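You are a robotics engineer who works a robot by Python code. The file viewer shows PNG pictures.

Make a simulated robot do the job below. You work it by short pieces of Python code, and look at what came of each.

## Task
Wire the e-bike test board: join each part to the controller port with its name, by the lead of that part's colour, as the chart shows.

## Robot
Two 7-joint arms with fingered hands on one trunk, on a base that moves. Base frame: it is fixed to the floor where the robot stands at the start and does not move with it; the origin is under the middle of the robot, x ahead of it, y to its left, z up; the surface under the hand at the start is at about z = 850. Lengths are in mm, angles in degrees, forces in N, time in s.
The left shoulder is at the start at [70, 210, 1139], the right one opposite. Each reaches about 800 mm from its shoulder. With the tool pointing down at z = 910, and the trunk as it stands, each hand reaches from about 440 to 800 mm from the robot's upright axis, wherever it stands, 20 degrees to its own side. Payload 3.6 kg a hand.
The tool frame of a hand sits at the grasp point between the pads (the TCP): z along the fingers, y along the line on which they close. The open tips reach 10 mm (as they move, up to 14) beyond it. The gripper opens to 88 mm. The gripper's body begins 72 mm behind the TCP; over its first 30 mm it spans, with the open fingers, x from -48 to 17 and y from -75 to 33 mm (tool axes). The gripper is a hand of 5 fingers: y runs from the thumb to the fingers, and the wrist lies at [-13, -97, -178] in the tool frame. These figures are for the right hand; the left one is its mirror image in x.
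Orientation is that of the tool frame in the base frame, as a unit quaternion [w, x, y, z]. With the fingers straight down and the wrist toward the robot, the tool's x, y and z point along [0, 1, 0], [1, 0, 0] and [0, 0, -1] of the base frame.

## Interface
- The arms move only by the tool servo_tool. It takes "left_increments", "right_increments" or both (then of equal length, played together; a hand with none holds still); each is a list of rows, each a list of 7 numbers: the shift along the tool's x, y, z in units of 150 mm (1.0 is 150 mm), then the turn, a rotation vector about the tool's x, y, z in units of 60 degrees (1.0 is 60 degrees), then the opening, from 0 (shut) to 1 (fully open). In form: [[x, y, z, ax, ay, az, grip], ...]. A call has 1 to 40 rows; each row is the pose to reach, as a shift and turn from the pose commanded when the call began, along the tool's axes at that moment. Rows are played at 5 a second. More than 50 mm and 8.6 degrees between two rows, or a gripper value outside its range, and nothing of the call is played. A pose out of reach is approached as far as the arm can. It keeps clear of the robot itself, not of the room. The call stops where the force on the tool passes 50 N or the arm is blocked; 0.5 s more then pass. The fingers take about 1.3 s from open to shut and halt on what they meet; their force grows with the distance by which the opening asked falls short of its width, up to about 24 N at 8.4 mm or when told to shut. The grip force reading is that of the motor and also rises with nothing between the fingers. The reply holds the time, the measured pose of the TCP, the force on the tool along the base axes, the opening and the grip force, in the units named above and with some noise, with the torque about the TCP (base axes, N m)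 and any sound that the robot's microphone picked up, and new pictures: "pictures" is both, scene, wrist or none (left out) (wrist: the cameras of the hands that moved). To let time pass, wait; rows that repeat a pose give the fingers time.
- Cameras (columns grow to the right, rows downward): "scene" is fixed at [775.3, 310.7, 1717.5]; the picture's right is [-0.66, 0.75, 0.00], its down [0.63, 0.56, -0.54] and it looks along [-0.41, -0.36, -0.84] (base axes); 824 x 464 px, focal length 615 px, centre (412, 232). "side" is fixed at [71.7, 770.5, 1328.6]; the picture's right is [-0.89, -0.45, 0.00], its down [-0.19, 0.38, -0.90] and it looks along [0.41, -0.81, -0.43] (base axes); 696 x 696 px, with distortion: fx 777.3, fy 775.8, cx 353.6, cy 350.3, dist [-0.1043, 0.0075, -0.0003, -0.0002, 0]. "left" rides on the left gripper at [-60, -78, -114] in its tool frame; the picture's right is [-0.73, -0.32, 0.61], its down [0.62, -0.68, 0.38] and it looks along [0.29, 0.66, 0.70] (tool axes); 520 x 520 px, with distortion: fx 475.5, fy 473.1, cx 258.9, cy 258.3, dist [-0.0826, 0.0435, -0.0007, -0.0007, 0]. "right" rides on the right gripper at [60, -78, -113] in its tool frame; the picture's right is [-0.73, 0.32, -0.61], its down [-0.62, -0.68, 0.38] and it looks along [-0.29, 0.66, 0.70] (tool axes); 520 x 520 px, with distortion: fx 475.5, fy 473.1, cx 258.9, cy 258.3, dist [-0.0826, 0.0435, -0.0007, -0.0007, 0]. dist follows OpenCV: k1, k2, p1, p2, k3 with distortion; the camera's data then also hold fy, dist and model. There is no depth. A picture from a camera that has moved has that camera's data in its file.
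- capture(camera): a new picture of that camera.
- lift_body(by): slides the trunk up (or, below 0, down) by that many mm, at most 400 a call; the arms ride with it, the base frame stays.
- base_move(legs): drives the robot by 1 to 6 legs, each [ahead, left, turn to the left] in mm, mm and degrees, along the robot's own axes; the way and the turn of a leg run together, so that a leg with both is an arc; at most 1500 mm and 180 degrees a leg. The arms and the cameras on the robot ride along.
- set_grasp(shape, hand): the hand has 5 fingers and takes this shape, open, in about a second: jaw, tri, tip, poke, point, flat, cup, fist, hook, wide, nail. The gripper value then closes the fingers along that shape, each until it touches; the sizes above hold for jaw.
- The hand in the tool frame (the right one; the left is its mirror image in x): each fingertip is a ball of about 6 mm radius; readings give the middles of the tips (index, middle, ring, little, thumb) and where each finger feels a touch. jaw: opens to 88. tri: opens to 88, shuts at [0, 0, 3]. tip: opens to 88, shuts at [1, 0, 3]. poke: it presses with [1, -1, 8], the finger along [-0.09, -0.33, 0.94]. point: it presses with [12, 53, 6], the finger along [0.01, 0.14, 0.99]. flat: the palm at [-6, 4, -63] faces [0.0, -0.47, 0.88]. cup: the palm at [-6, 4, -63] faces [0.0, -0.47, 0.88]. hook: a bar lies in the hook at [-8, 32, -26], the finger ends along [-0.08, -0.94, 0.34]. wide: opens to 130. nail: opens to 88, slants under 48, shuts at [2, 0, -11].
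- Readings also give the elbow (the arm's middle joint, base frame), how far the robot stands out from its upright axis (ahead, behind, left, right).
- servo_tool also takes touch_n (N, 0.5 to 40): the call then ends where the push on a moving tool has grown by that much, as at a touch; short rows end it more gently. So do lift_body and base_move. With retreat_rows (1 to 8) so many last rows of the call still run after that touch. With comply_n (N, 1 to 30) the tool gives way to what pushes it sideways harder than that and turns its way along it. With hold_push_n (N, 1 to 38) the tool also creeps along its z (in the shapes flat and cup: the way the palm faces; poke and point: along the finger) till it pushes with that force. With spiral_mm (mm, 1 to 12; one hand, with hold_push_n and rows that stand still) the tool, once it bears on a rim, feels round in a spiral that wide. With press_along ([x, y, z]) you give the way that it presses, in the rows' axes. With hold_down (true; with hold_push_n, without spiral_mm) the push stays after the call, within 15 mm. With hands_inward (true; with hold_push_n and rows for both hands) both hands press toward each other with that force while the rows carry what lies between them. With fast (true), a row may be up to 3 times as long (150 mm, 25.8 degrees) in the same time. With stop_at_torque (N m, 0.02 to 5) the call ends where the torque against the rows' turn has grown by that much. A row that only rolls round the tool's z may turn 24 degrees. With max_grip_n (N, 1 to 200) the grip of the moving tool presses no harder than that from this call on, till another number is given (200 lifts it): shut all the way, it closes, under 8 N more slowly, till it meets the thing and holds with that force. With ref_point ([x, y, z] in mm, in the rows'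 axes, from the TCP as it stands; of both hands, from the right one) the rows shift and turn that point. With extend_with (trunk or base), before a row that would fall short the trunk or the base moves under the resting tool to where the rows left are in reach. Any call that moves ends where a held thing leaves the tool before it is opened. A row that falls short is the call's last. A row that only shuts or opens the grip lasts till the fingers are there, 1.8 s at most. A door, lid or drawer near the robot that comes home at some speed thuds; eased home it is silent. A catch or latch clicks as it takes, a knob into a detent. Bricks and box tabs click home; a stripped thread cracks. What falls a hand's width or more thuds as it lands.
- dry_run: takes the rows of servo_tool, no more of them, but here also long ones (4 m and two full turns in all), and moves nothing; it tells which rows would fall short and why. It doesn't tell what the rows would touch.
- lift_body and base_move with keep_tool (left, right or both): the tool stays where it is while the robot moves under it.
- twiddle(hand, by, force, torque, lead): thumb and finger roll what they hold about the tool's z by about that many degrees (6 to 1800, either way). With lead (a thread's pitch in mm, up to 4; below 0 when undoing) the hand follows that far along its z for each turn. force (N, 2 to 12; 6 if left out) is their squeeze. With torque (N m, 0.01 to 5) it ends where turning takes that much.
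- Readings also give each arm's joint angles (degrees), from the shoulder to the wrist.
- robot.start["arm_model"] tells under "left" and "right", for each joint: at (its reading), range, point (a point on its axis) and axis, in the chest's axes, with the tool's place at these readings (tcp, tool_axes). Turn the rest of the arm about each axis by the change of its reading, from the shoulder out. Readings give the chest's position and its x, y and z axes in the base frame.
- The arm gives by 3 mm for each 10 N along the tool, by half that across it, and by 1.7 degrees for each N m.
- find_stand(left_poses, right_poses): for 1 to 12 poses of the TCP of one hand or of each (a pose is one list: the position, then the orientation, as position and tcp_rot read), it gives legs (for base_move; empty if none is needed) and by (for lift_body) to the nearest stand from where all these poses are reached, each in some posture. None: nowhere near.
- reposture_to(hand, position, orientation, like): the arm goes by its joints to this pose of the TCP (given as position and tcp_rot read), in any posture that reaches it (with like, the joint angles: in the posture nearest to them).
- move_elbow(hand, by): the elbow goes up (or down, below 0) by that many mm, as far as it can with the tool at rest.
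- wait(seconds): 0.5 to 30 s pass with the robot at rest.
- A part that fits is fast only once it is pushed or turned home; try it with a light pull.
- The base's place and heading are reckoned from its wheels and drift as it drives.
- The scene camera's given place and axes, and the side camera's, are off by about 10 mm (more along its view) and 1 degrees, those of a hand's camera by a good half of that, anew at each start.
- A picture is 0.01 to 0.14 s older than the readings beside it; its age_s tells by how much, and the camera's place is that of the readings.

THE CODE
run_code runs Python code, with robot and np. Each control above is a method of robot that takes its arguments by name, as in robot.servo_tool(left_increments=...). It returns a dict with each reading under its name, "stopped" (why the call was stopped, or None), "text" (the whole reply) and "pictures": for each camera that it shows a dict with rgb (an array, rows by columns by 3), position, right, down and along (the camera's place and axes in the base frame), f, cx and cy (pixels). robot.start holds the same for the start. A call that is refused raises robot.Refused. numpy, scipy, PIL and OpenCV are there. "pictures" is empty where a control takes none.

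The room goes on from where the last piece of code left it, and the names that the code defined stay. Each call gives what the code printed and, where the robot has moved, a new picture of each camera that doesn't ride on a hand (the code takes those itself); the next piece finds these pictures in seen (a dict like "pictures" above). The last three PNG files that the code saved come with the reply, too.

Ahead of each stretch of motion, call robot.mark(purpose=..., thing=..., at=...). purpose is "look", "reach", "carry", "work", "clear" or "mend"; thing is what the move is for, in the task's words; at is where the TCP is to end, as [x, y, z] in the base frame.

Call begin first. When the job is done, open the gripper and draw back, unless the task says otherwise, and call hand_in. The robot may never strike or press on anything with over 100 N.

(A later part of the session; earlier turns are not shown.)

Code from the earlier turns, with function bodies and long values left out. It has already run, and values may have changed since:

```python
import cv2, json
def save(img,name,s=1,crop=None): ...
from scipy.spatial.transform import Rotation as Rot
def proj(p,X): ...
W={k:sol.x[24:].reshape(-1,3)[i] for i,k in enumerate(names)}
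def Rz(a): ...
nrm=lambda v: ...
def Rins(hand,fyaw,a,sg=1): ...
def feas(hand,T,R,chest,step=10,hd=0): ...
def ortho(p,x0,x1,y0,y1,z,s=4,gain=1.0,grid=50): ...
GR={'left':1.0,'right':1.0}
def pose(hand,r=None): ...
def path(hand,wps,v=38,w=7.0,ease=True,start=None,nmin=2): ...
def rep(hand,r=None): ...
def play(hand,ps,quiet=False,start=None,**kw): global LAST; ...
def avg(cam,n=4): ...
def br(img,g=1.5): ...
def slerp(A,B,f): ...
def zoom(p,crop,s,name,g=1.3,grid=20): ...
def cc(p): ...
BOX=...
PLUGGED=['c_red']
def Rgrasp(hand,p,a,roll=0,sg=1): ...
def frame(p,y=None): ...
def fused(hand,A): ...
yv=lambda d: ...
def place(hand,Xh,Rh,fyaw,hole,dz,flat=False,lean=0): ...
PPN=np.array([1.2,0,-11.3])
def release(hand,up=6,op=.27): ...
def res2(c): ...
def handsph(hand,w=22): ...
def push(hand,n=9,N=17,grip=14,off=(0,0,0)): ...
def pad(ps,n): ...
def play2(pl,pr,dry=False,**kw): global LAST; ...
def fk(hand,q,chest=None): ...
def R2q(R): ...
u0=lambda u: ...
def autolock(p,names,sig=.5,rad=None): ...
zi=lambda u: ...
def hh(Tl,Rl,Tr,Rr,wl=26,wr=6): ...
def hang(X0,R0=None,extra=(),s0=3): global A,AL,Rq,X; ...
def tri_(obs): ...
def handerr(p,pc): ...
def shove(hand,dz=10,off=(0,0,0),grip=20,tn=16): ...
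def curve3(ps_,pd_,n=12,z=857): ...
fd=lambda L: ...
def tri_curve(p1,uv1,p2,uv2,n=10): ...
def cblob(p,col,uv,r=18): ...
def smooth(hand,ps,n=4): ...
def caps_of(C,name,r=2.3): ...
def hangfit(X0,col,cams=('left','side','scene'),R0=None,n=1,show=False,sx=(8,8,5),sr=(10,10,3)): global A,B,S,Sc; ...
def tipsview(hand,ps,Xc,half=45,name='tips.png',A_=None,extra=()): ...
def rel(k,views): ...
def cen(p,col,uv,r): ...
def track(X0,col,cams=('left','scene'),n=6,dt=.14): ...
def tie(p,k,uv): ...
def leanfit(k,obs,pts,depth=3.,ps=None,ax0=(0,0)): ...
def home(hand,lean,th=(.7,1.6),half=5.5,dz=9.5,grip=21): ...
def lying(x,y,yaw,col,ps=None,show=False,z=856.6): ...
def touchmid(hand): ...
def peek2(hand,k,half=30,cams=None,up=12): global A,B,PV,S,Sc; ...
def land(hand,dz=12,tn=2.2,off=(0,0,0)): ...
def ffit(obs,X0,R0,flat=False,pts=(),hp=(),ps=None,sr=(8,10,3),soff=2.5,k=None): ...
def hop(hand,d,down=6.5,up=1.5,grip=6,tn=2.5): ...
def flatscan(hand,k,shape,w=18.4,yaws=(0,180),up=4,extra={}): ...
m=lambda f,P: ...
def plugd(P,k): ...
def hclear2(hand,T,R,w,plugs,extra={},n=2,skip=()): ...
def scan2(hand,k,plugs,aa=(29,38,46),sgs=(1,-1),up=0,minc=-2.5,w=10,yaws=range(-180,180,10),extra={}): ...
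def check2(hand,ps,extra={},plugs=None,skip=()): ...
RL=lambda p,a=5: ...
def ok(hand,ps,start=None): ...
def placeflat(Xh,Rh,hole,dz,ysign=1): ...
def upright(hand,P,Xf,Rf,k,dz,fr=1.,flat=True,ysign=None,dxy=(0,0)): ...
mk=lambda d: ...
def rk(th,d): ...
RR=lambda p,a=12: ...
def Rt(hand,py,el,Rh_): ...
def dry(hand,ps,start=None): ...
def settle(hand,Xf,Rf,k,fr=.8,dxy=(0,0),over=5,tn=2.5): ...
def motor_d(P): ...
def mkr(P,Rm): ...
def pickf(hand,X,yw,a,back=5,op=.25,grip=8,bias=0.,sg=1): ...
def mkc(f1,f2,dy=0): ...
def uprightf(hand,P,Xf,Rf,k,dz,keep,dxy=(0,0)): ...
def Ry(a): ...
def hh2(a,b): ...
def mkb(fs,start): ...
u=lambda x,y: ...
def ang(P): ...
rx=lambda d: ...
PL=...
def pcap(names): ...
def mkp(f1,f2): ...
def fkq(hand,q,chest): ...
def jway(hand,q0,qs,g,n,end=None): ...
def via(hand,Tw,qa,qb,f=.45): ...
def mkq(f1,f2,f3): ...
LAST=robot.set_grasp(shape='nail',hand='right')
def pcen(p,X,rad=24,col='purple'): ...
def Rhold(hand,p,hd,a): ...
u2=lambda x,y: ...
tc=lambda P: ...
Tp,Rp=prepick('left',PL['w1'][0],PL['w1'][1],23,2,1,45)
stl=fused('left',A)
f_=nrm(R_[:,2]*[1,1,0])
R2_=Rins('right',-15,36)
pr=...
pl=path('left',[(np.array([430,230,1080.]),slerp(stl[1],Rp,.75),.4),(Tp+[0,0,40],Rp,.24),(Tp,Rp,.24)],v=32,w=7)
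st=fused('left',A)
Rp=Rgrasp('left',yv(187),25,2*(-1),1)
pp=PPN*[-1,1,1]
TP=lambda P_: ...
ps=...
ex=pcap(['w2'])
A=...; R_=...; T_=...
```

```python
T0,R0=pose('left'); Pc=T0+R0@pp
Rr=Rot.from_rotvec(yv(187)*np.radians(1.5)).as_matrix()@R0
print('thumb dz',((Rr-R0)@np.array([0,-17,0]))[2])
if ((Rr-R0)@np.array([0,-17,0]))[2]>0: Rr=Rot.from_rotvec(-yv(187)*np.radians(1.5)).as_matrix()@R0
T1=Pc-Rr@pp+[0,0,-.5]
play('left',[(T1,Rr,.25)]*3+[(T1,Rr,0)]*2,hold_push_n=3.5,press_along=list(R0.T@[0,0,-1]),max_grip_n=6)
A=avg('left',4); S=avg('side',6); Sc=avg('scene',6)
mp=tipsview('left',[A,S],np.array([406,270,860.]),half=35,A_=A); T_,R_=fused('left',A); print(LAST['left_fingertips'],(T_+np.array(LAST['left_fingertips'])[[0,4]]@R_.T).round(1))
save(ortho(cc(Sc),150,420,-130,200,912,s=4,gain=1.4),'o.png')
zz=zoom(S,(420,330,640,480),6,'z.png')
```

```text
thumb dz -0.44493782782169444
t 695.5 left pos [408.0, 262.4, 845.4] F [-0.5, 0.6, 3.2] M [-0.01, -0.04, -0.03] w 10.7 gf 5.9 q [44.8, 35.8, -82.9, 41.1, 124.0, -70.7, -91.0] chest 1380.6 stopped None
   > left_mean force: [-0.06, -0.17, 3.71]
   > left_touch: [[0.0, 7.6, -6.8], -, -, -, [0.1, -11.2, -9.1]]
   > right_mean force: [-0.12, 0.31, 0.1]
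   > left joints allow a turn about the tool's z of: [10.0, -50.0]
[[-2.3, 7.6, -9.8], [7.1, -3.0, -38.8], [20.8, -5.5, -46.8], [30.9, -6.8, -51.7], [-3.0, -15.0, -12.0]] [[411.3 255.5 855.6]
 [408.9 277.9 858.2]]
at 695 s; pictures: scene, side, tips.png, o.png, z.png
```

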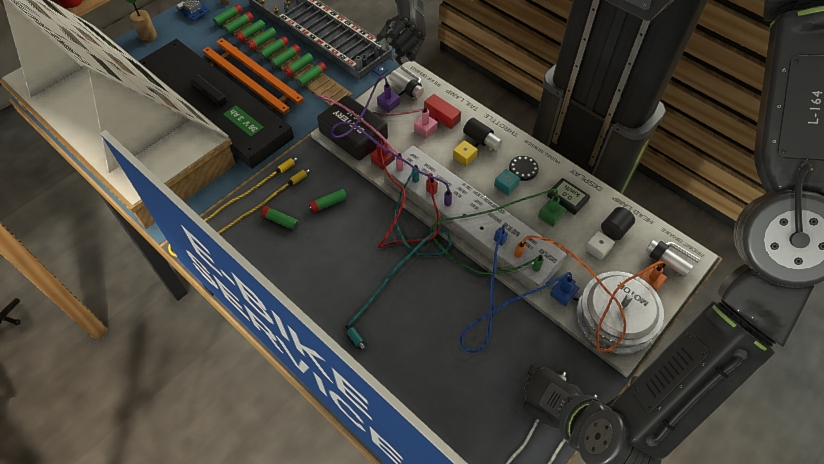

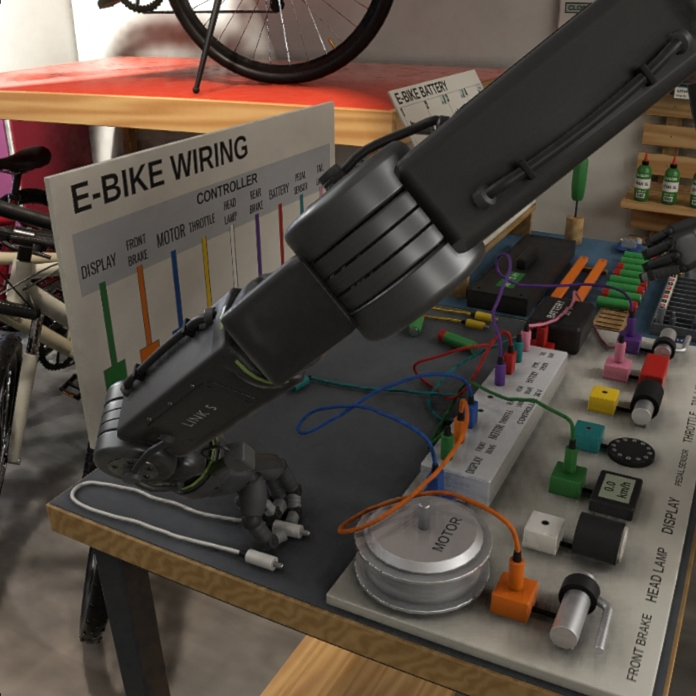

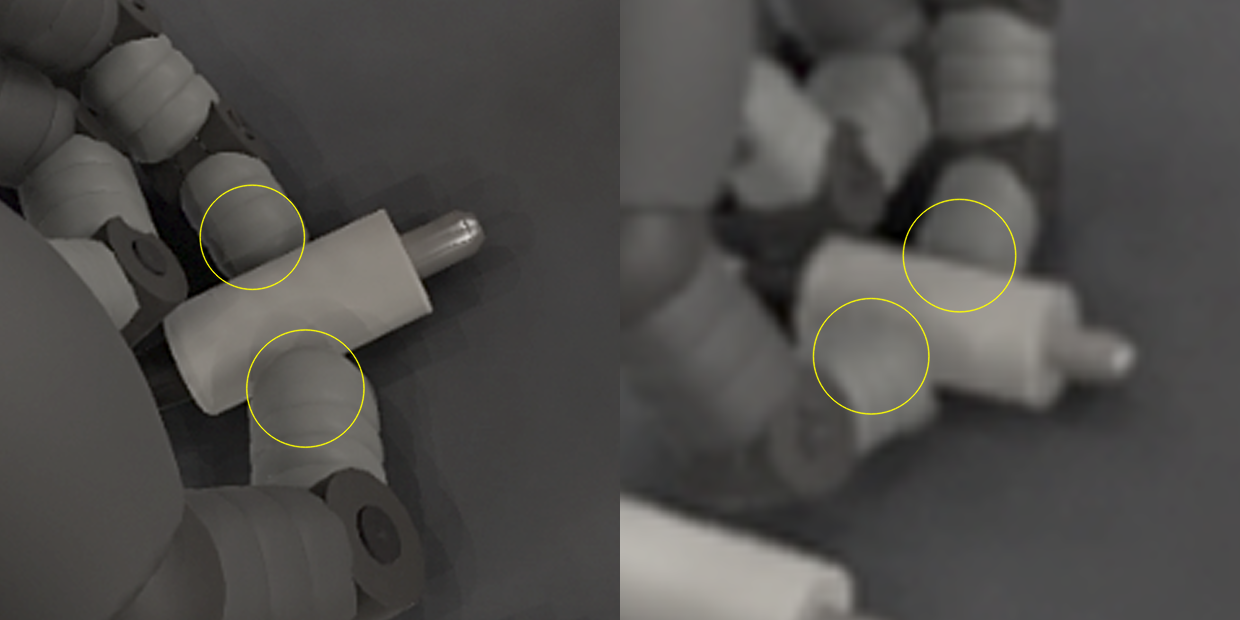

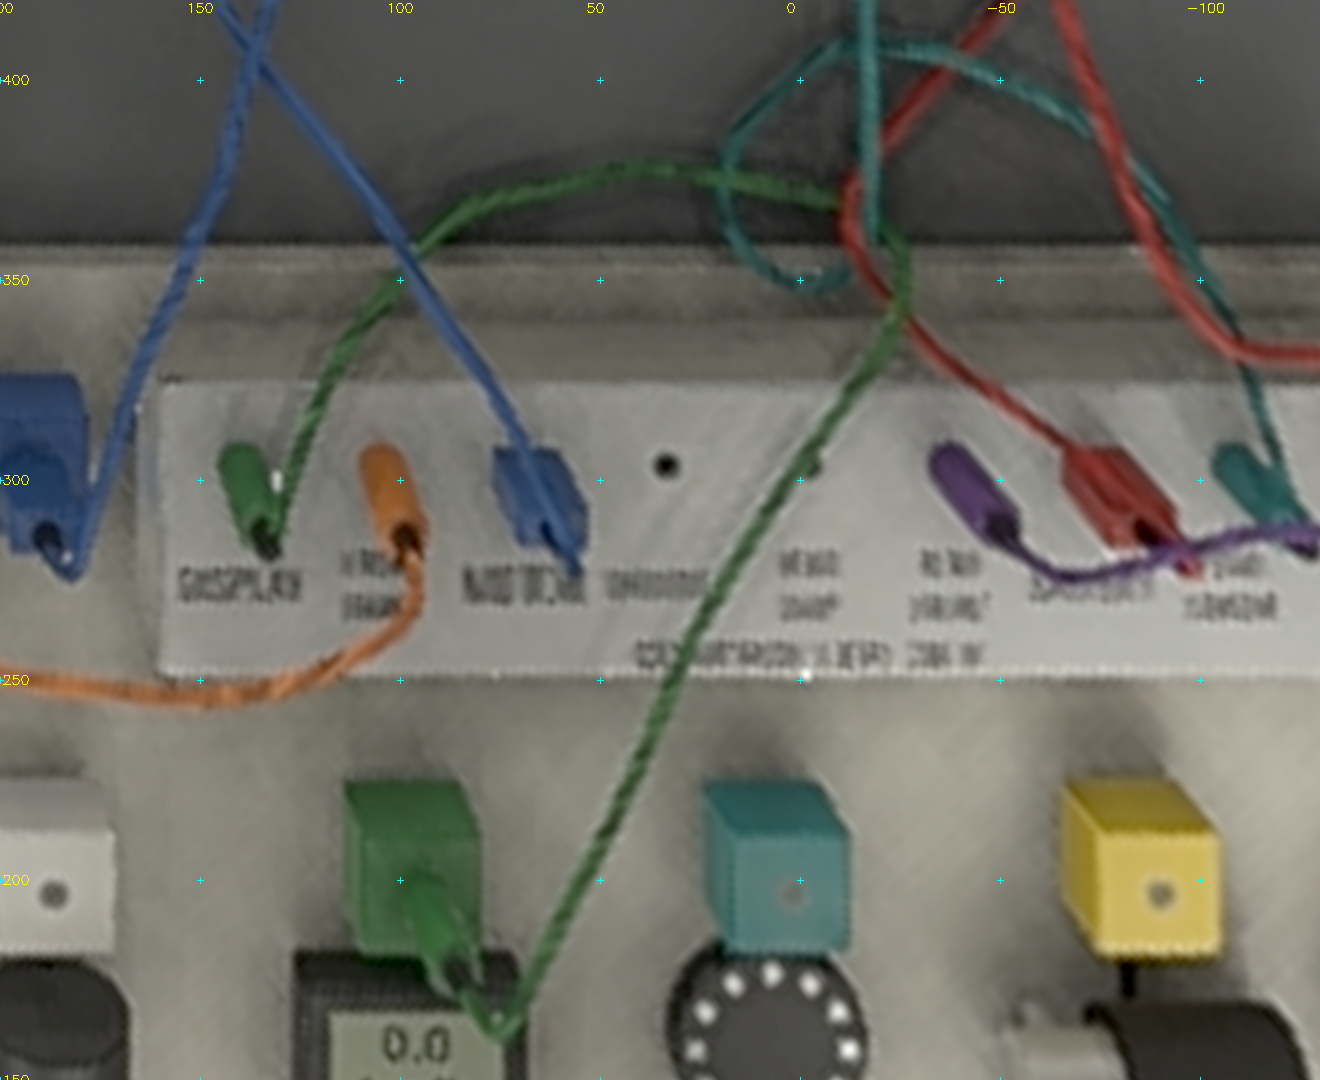

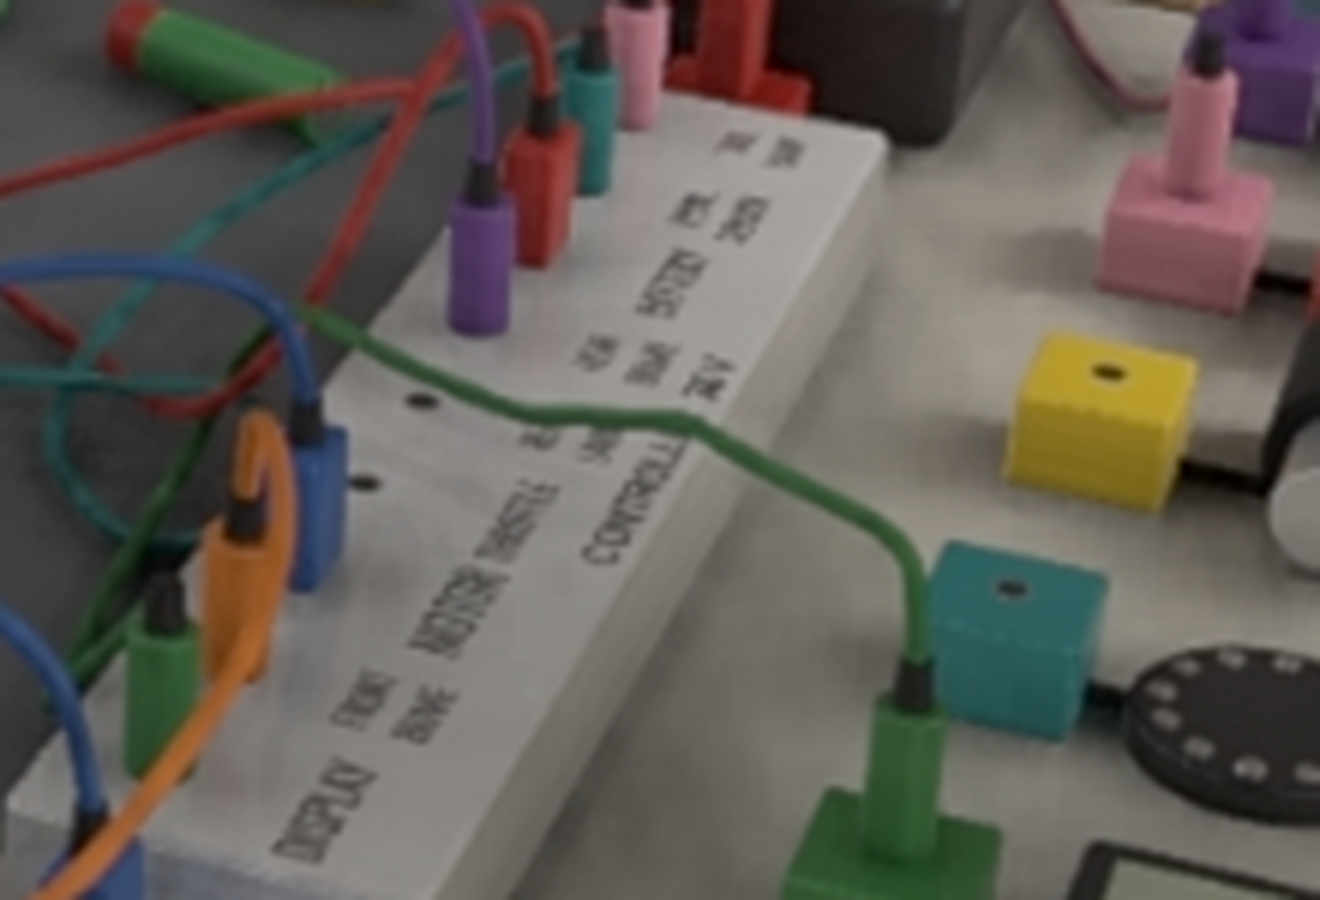

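```python
st=fused('left',A)
Xh=np.array([-5.0,-3.3,-9.8]); ph=nrm(st[1].T@yv(186)); Rh=frame(ph,np.array([0,1.,0])); print(ph,np.degrees(np.arcsin(ph[2])))
Tn,Rn=place('left',Xh,Rh,-21,W['c_white'],24,lean=2)
for dz_ in (24,0,-9.5):
    T_,R_=place('left',Xh,Rh,-21,W['c_white'],dz_,lean=0); print(dz_,hclear2('left',T_,R_,10,PLUGGED,{},4))
def carry(f1,f2,f3):
    return path('left',[(st[0]+[0,0,22],st[1],0),(np.array([420,245,990.]),slerp(st[1],Rn,f1),0),(np.array([395,150,1100.]),slerp(st[1],Rn,f2),0),(np.array([325,20,1060.]),slerp(st[1],Rn,f3),0),(Tn+[0,0,35],Rn,0),(Tn,Rn,0)],v=22,w=6,start=st)
ps=carry(.3,.65,.95); print(len(ps)); check2('left',ps); print(dry('left',ps,st))
```

```text
[-0.91 -0.02  0.42] 24.948353322057777
24 [(13.7, 'in_c_purple', 3), (27.3, 'in_p_green', 75), (31.4, 'in_c_blue', 18), (41.7, 'in_c_red', 3)]
0 [(5.3, 'in_c_purple', 3), (17.7, 'in_c_blue', 19), (20.3, 'in_p_green', 74), (20.4, 'ctl', 0)]
-9.5 [(5.3, 'in_c_purple', 3), (10.9, 'ctl', 0), (13.9, 'in_c_blue', 21), (14.9, 'p_green', 75)]
28
left 28 margin [18, 20, 26, 30, 28, 31, 34, 38, 38, 32, 27, 22, 18, 14, 11, 8, 7, 5, 5, 5, 6, 9, 12, 16, 20, 25, 28, 30]
  clear [((10.1, 'mat', 51), 0), ((13.2, 'in_c_purple', 3), 27), ((19.0, 'in_c_purple', 3), 26), ((32.2, 'mat', 0), 1)]
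every row is in reach
at 695 s; pictures: scene, side
```

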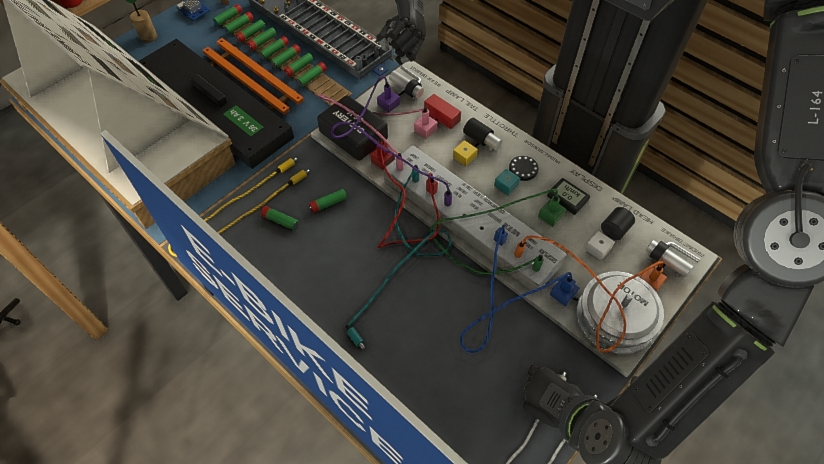

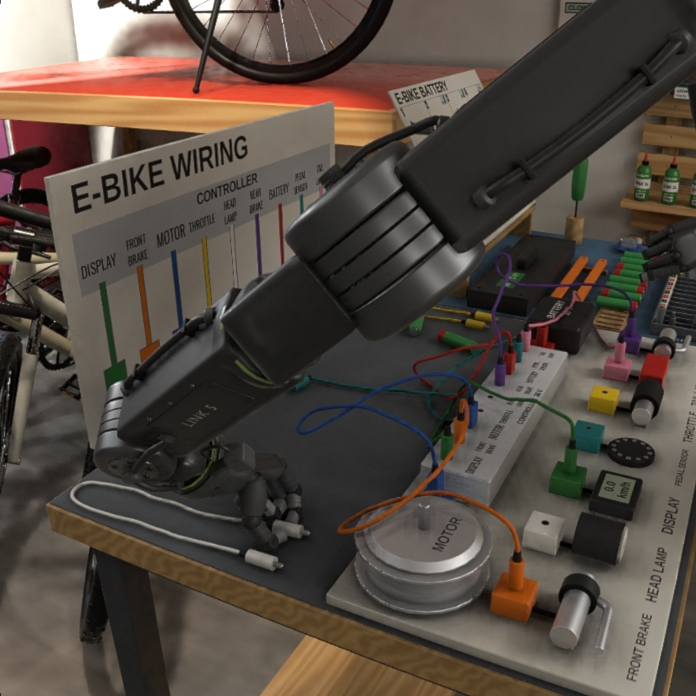

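```python
Tn,Rn=place('left',Xh,Rh,-24,W['c_white'],24,lean=2)
ps=path('left',[(st[0]+[0,0,22],st[1],0),(np.array([425,245,990.]),slerp(st[1],Rn,.22),0),(np.array([405,160,1090.]),slerp(st[1],Rn,.45),0),(np.array([355,70,1075.]),slerp(st[1],Rn,.68),0)],v=22,w=6,start=st)
check2('left',ps)
if ok('left',ps,st):
    robot.mark(purpose='carry',thing='white lead plug to the head lamp port',at=list(Tn))
    play('left',ps,start=st,max_grip_n=7); print(LAST['left_fingertips'])
    A=avg('left',3); S=avg('side',4); Sc=avg('scene',4); save(br(A['rgb']),'a.png',1.5)
```

```text
left 19 margin [18, 19, 24, 27, 29, 26, 28, 32, 35, 38, 33, 29, 24, 20, 16, 13, 10, 8, 7]
  clear [((10.2, 'mat', 51), 0), ((32.5, 'mat', 0), 1), ((54.1, 'mat', 0), 2), ((75.7, 'mat', 0), 3)]
every row is in reach
t 699.6 left pos [370.2, 102.3, 1080.3] F [-0.7, -0.4, -0.5] M [-0.06, -0.01, 0.02] w 0.0 gf 0.0 q [51.7, 66.8, -81.8, 132.7, 68.2, -30.4, -47.1] chest 1382.4 stopped stopped in row 19 (left hand): the held thing left the tool; the commanded pose is now the measured one
   > left joints allow a turn about the tool's z of: [190.0, -150.0]
   > heard: thud
   > stopped in row 19 (left hand): the held thing left the tool; the commanded pose is now the measured one
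[[-3.6, 2.8, -9.7], [7.1, -3.3, -39.1], [20.8, -5.5, -46.8], [30.9, -6.8, -51.7], [-2.4, -6.6, -12.2]]
at 700 s; pictures: scene, side, a.png
```

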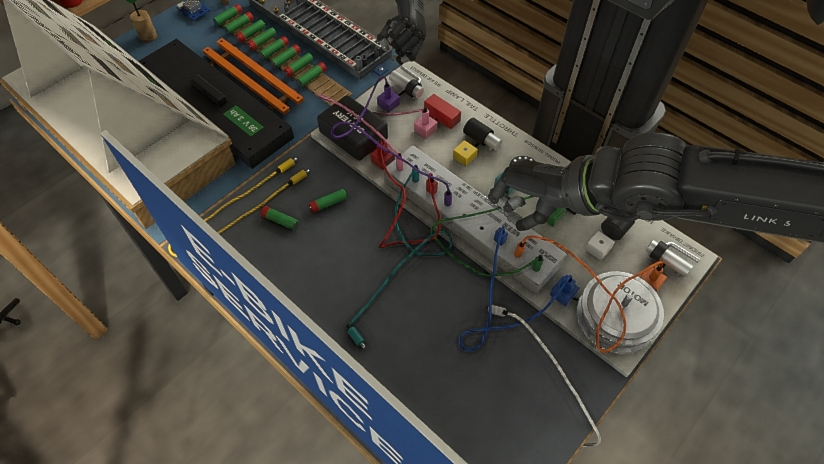

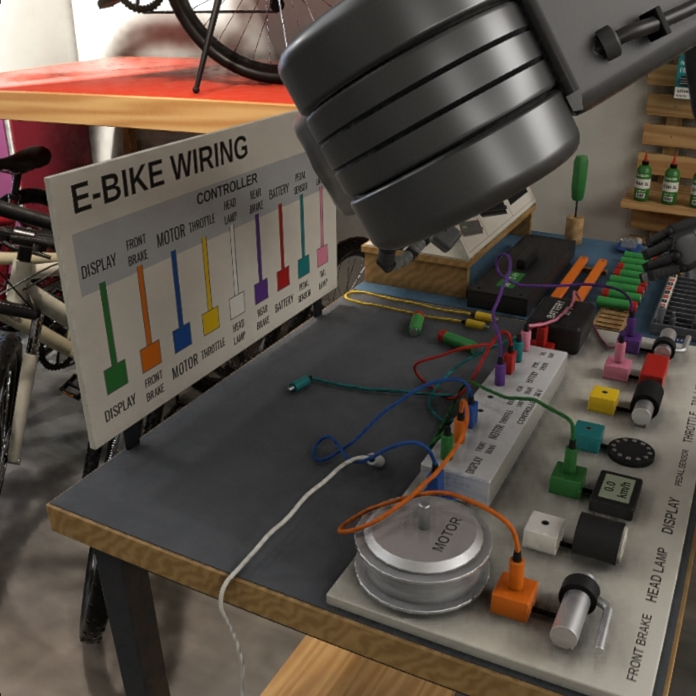

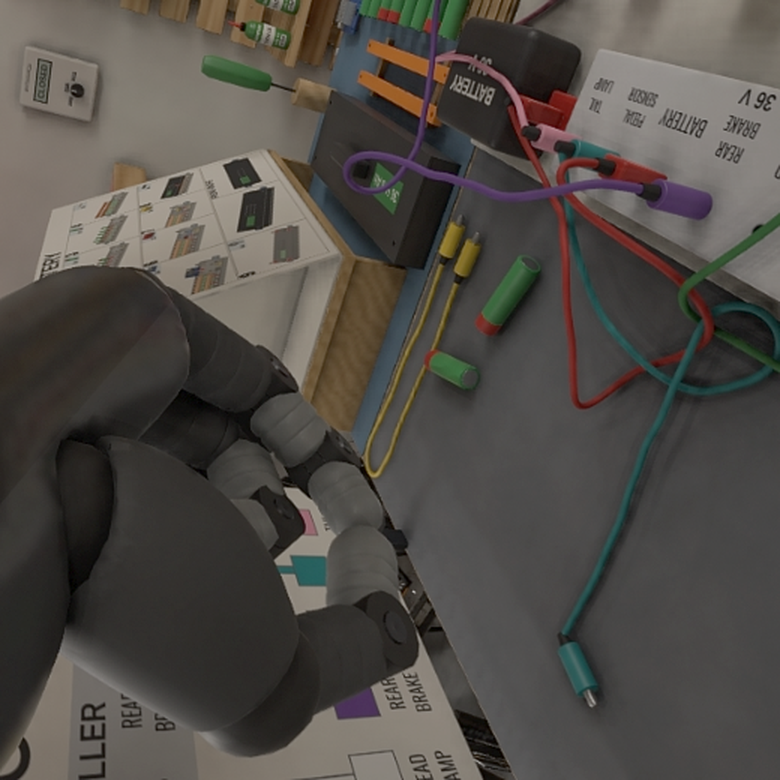

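```python
S0,Sc0=S,Sc
S=avg('side',2); Sc=avg('scene',2)
a=np.hstack([cv2.resize(br(p_['rgb'],1.4)[280:380,450:570],None,fx=7,fy=7,interpolation=cv2.INTER_CUBIC) for p_ in (Sc0,Sc)])
b=np.hstack([cv2.resize(br(p_['rgb'],1.4)[410:510,300:420],None,fx=7,fy=7,interpolation=cv2.INTER_CUBIC) for p_ in (S0,S)])
save(np.vstack([a,b]),'z.png')
```

```text
at 703 s; pictures: z.png
```

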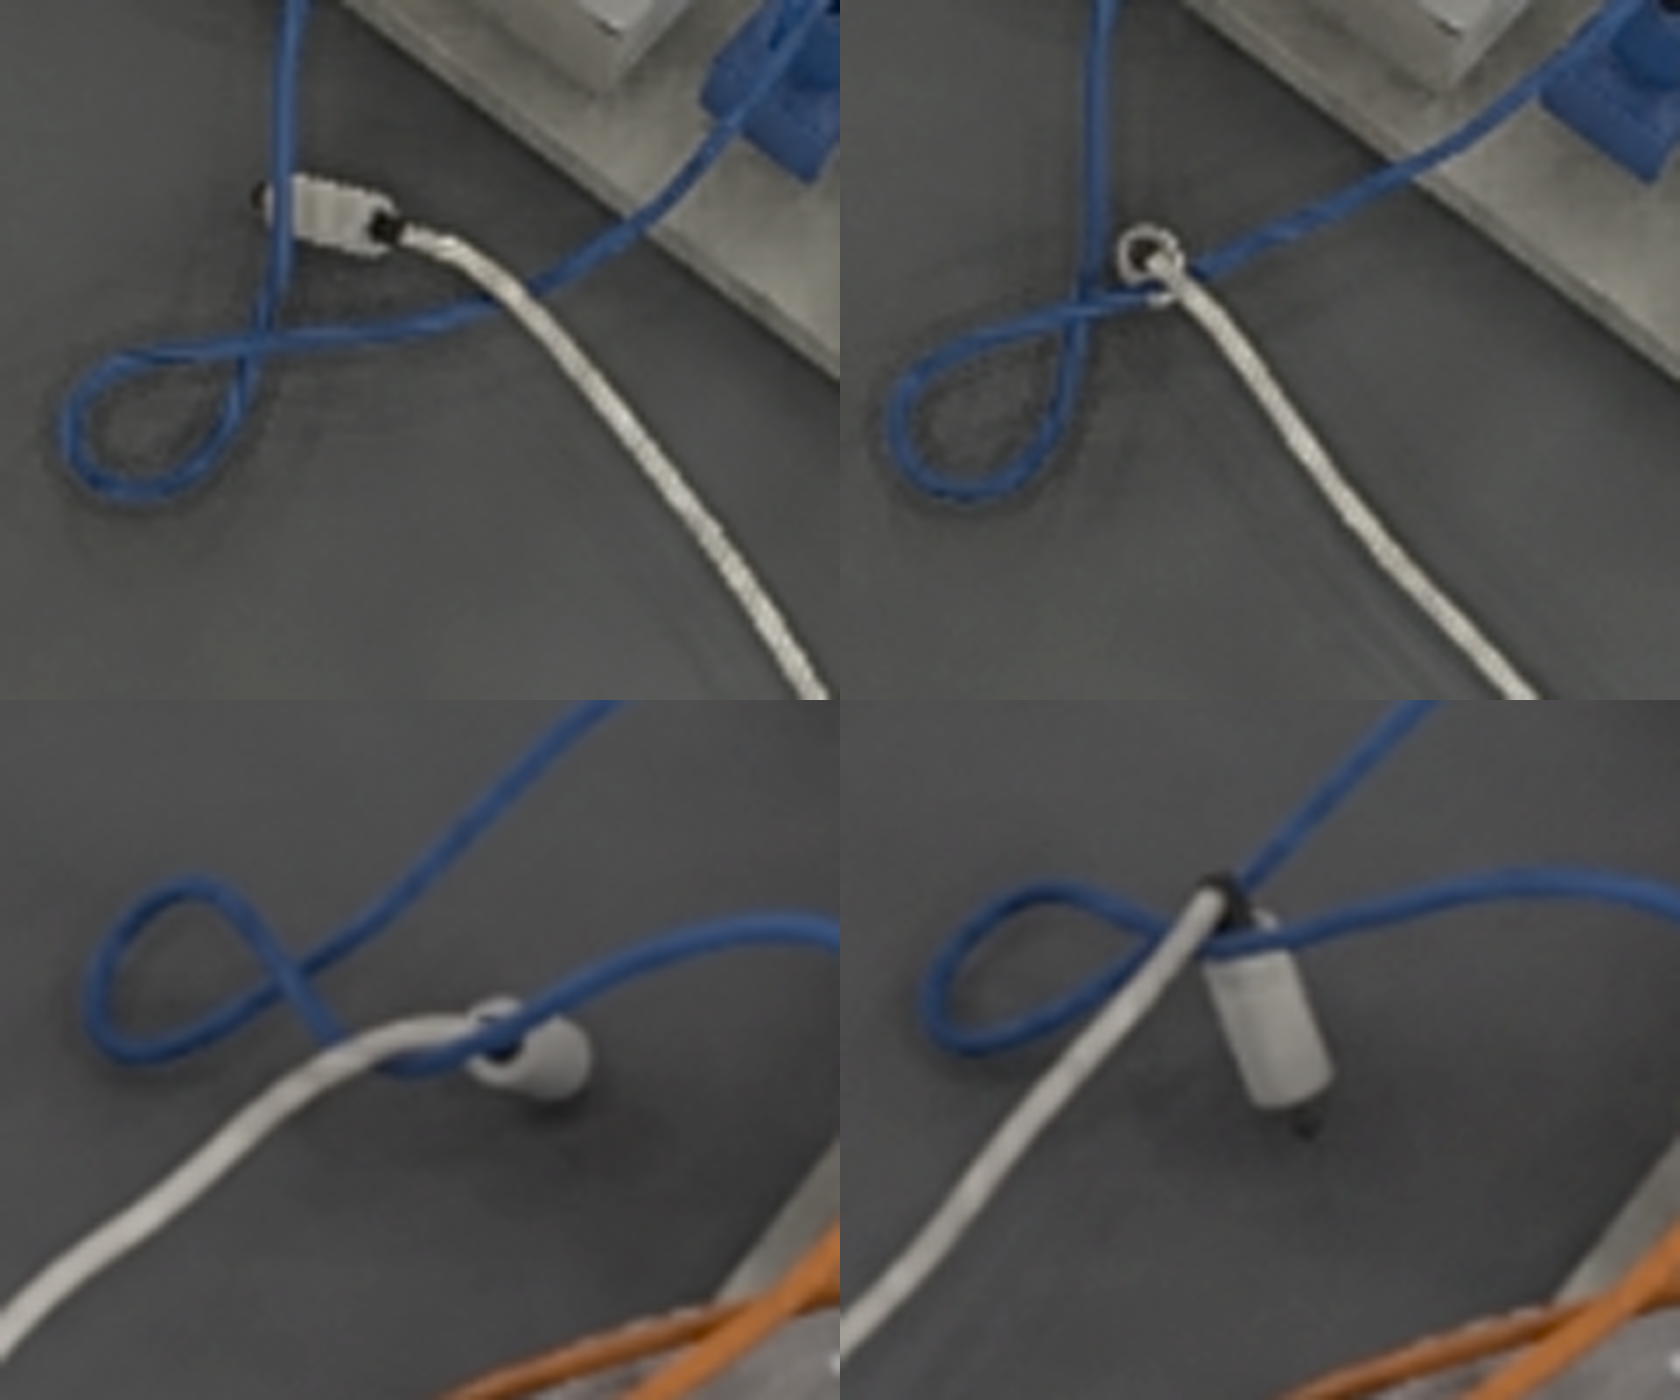

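```python
q_=robot.capture(camera='scene')['pictures']['scene']; q_['cam']='scene'; qc=cc(q_)
def ridge(y):
    xs=np.arange(372,500,1.); uv=proj(qc,np.c_[xs,np.full_like(xs,y),np.full_like(xs,858.)])
    v=cv2.remap(q_['rgb'].astype(np.float32).mean(2),uv[:,0].astype(np.float32)[None],uv[:,1].astype(np.float32)[None],cv2.INTER_LINEAR)[0]
    return xs[v.argmax()],v.max()-np.median(v)
rs_=[(y,)+ridge(y) for y in (240,270,300,325)]; print(rs_)
good=[r for r in rs_ if r[2]>30]
if len(good)>=2:
    yc,xc=good[0][0],good[0][1]
    if yc>240: yc,xc=good[1][0],good[1][1]
    Rc=Rgrasp('left',yv(248),6,-1,1); TPc=lambda P_: np.array(P_,float)-Rc@pp
    st=pose('left')
    ps=path('left',[(TPc([xc,yc-5,925]),slerp(st[1],Rc,.93),.36),(TPc([xc+1,yc,880]),Rc,.36),(TPc([xc+1,yc,858]),Rc,.36)],v=30,w=8.0,start=st)
    ps+=[(ps[-1][0],Rc,0)]*2
    robot.mark(purpose='mend',thing='white lead sliding off the table',at=list(ps[-1][0]))
    play('left',ps,start=st,max_grip_n=10); print(LAST['left_fingertips'])
A=avg('left',2); S=avg('side',2); Sc=avg('scene',2); save(br(A['rgb']),'a.png',1.5); save(br(q_['rgb']),'b.png')
```

```text
[(240, np.float64(410.0), np.float32(92.685234)), (270, np.float64(415.0), np.float32(100.72623)), (300, np.float64(417.0), np.float32(74.91373)), (325, np.float64(421.0), np.float32(119.88362))]
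t 712.0 left pos [411.5, 239.8, 846.9] F [-1.6, -0.5, 2.5] M [0.01, -0.04, 0.01] w 0.0 gf 4.4 q [14.6, 53.0, -58.6, 92.3, 32.4, -23.8, 29.6] chest 1382.7 stopped None
   > left_mean force: [-0.05, 0.27, 0.71]
   > right_mean force: [0.14, -0.03, -0.09]
   > left joints allow a turn about the tool's z of: [10.0, -90.0]
[[-3.8, 2.6, -8.7], [6.9, -2.4, -39.5], [20.8, -5.5, -46.8], [30.5, -7.4, -52.0], [-1.4, -4.3, -10.0]]
at 712 s; pictures: scene, side, a.png, b.png
```

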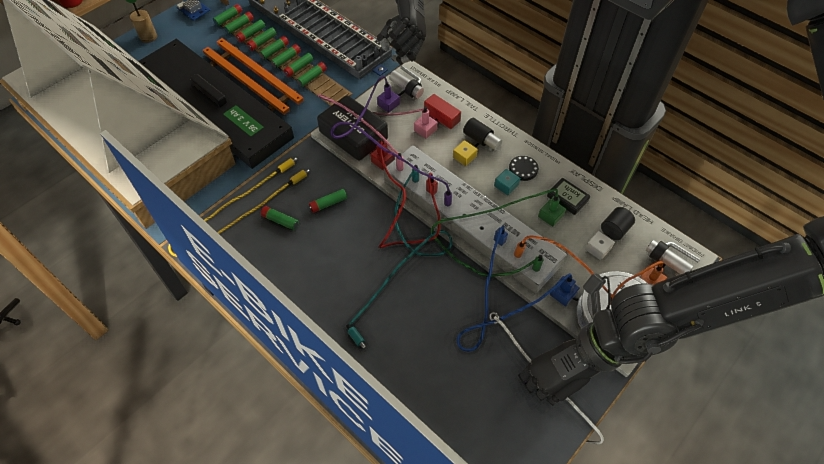

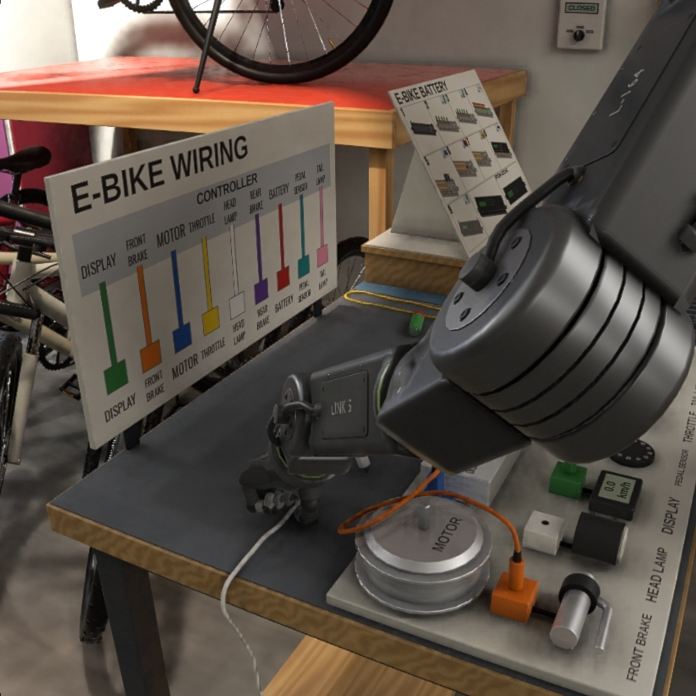

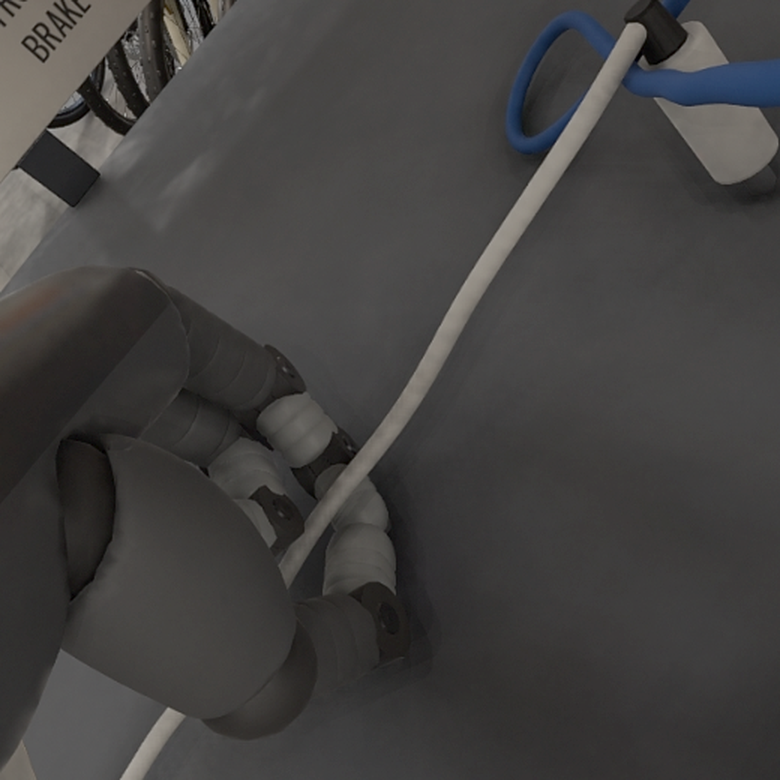

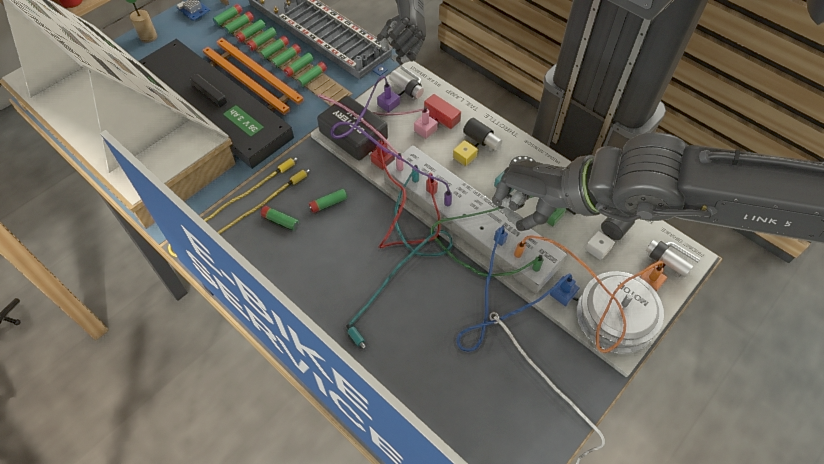

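```python
st=fused('left',A)
ps=path('left',[(TPc([411,240,885]),Rc,0),(TPc([410,232,925]),Rc,0),(TPc([407,200,958]),Rc,0),(TPc([405,172,975]),Rc,0),(TPc([412,172,1030]),Rc,0)],v=14,w=6,start=st)
ps=smooth('left',ps,3)
play('left',ps,start=st,max_grip_n=10); print(LAST['left_fingertips'])
A=avg('left',1); S=avg('side',1); Sc=avg('scene',1); save(br(A['rgb']),'a.png',1.5)
```

```text
t 719.4 left pos [410.4, 172.8, 1016.3] F [0.9, -0.1, -0.3] M [0.0, -0.03, 0.01] w 0.0 gf 9.8 q [20.5, 58.7, -49.8, 125.5, 34.1, -56.0, 40.6] chest 1382.7 stopped None
   > left joints allow a turn about the tool's z of: [210.0, -30.0]
[[-3.5, 1.7, -10.3], [6.9, -1.9, -49.2], [21.7, -3.2, -54.9], [30.3, -5.4, -58.8], [0.9, -4.2, -10.6]]
at 720 s; pictures: scene, side, a.png
```

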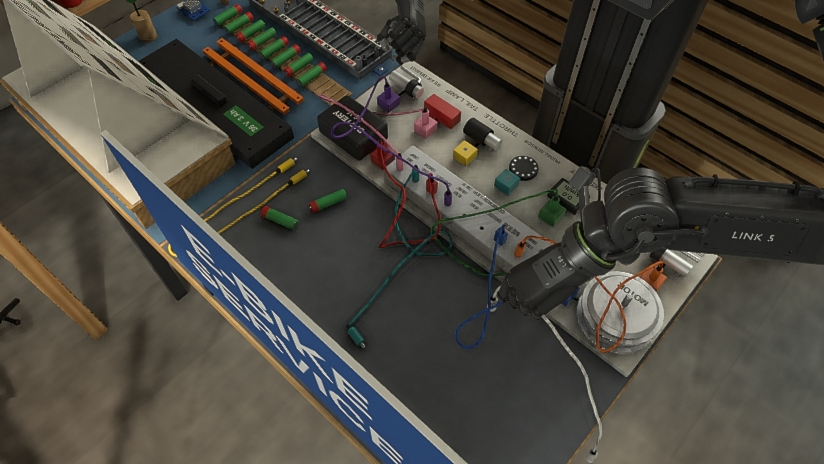

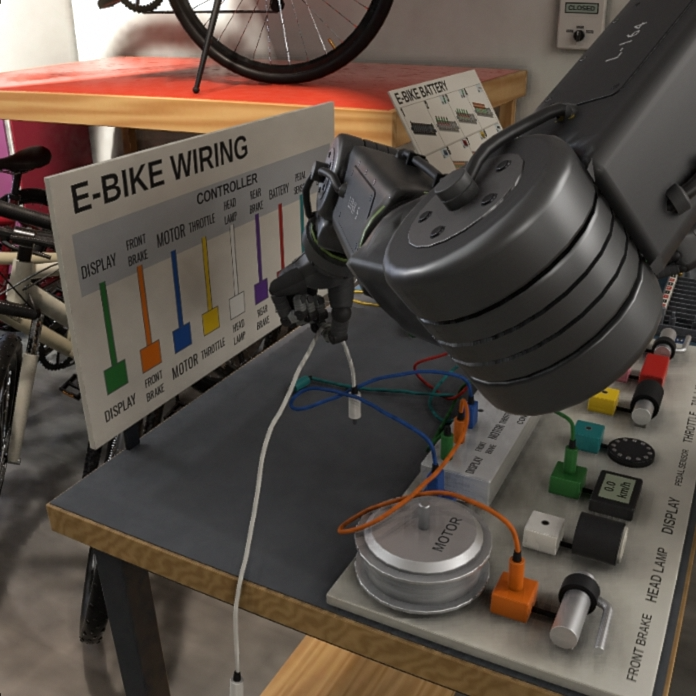

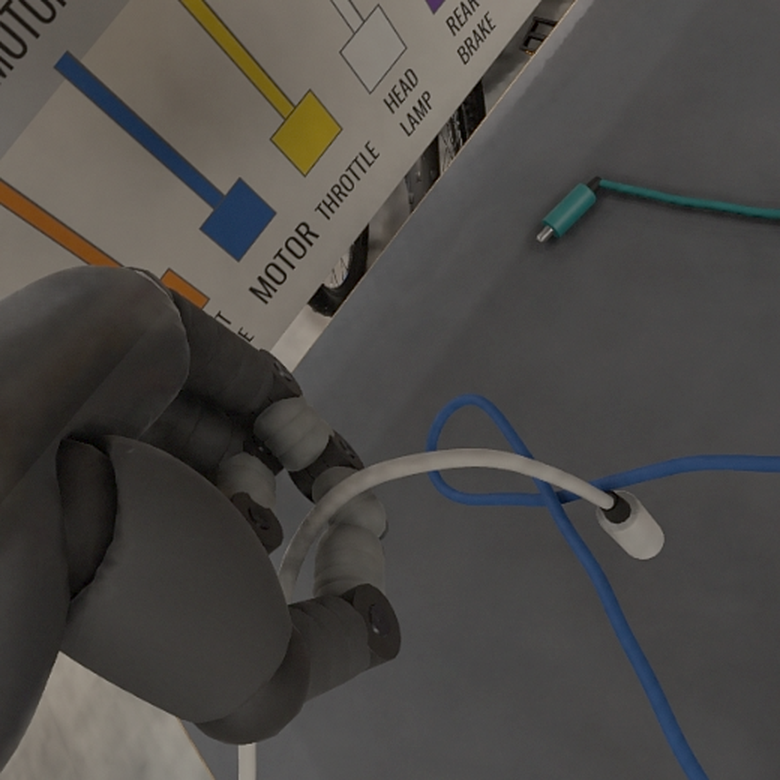

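```python
chn=np.array(LAST['chest position'])
for P_ in ([540,200,1180],[545,60,1250],[545,0,1260],[580,280,1050],[520,290,900]):
    for dzc in (0,100,200):
        print(P_,dzc,[(yw,rl,int(feas('left',np.array(P_)-Rgrasp('left',yv(yw),6,rl,1)@pp,Rgrasp('left',yv(yw),6,rl,1),chn+[0,0,dzc],15)[0])) for yw in (220,250,270) for rl in (0,20,-20)])
print(Rgrasp('left',yv(270),6,20,1)[:,2])
A=avg('left',1); S=avg('side',1); Sc=avg('scene',1); save(np.hstack([br(A['rgb']),br(S['rgb'])[176:696]]),'a.png',1.3)
```

```text
[540, 200, 1180] 0 [(220, 0, 33), (220, 20, 43), (220, -20, 18), (250, 0, 31), (250, 20, 26), (250, -20, 20), (270, 0, 27), (270, 20, 20), (270, -20, 18)]
[540, 200, 1180] 100 [(220, 0, 39), (220, 20, 46), (220, -20, 26), (250, 0, 36), (250, 20, 35), (250, -20, 28), (270, 0, 33), (270, 20, 29), (270, -20, 25)]
[540, 200, 1180] 200 [(220, 0, 44), (220, 20, 54), (220, -20, 33), (250, 0, 46), (250, 20, 49), (250, -20, 36), (270, 0, 39), (270, 20, 40), (270, -20, 34)]
[545, 60, 1250] 0 [(220, 0, 36), (220, 20, 37), (220, -20, 21), (250, 0, 27), (250, 20, 25), (250, -20, 22), (270, 0, 25), (270, 20, 17), (270, -20, 19)]
[545, 60, 1250] 100 [(220, 0, 38), (220, 20, 41), (220, -20, 25), (250, 0, 33), (250, 20, 29), (250, -20, 24), (270, 0, 22), (270, 20, 16), (270, -20, 24)]
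[545, 60, 1250] 200 [(220, 0, 42), (220, 20, 52), (220, -20, 29), (250, 0, 35), (250, 20, 39), (250, -20, 29), (270, 0, 24), (270, 20, 21), (270, -20, 24)]
[545, 0, 1260] 0 [(220, 0, 35), (220, 20, 39), (220, -20, 19), (250, 0, 29), (250, 20, 28), (250, -20, 20), (270, 0, 21), (270, 20, 18), (270, -20, 19)]
[545, 0, 1260] 100 [(220, 0, 39), (220, 20, 43), (220, -20, 27), (250, 0, 29), (250, 20, 30), (250, -20, 27), (270, 0, 25), (270, 20, 12), (270, -20, 24)]
[545, 0, 1260] 200 [(220, 0, 41), (220, 20, 52), (220, -20, 28), (250, 0, 35), (250, 20, 32), (250, -20, 27), (270, 0, 21), (270, 20, 16), (270, -20, 23)]
[580, 280, 1050] 0 [(220, 0, 32), (220, 20, 44), (220, -20, 10), (250, 0, 43), (250, 20, 53), (250, -20, 17), (270, 0, 41), (270, 20, 45), (270, -20, 24)]
[580, 280, 1050] 100 [(220, 0, 32), (220, 20, 37), (220, -20, 10), (250, 0, 44), (250, 20, 54), (250, -20, 17), (270, 0, 47), (270, 20, 54), (270, -20, 24)]
[580, 280, 1050] 200 [(220, 0, -99), (220, 20, -99), (220, -20, -99), (250, 0, 37), (250, 20, 37), (250, -20, -99), (270, 0, 49), (270, 20, 51), (270, -20, 21)]
[520, 290, 900] 0 [(220, 0, 47), (220, 20, 39), (220, -20, 36), (250, 0, 54), (250, 20, 54), (250, -20, 43), (270, 0, 53), (270, 20, 54), (270, -20, 43)]
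[520, 290, 900] 100 [(220, 0, -99), (220, 20, -99), (220, -20, -99), (250, 0, 41), (250, 20, 34), (250, -20, 22), (270, 0, 51), (270, 20, 49), (270, -20, 35)]
[520, 290, 900] 200 [(220, 0, -99), (220, 20, -99), (220, -20, -99), (250, 0, -99), (250, 20, -99), (250, -20, -99), (270, 0, -99), (270, 20, -99), (270, -20, -99)]
[ 0.34 -0.1  -0.93]
at 723 s; pictures: a.png
```

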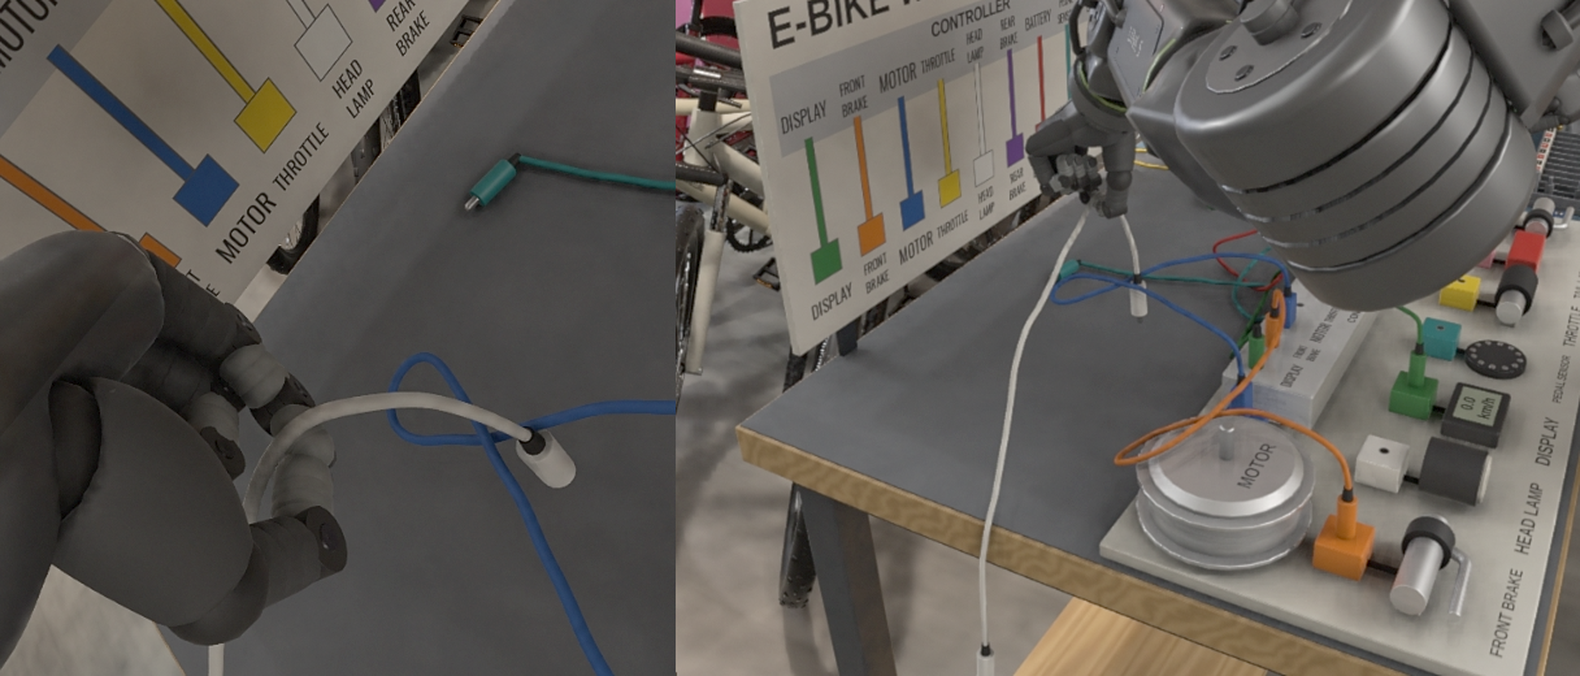

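```python
st=pose('left'); Rc2=Rgrasp('left',yv(240),6,8,1); TP2=lambda P_: np.array(P_,float)-Rc2@pp
ps=path('left',[(TP2([505,190,1110]),slerp(st[1],Rc2,.5),0),(TP2([550,150,1200]),Rc2,0),(TP2([552,100,1225]),Rc2,0),(TP2([550,25,1238]),Rc2,0)],v=15,w=6,start=st)
ps=smooth('left',ps,4)
if ok('left',ps,st):
    play('left',ps,start=st,max_grip_n=10); print(LAST['left_fingertips'])
A=avg('left',1); S=avg('side',1); Sc=avg('scene',1); save(br(A['rgb']),'a.png',1.5)
```

```text
every row is in reach
t 731.4 left pos [550.9, 23.6, 1227.9] F [-0.1, 0.0, 0.1] M [-0.02, 0.03, -0.01] w 0.0 gf 10.7 q [68.5, 32.9, -61.7, 107.0, 53.8, -70.4, 38.9] chest 1381.6 stopped None
   > left joints allow a turn about the tool's z of: [100.0, -120.0]
[[-3.5, 1.7, -10.3], [6.9, -1.9, -49.2], [21.7, -3.2, -54.9], [30.3, -5.4, -58.8], [0.9, -4.2, -10.6]]
at 732 s; pictures: scene, side, a.png
```

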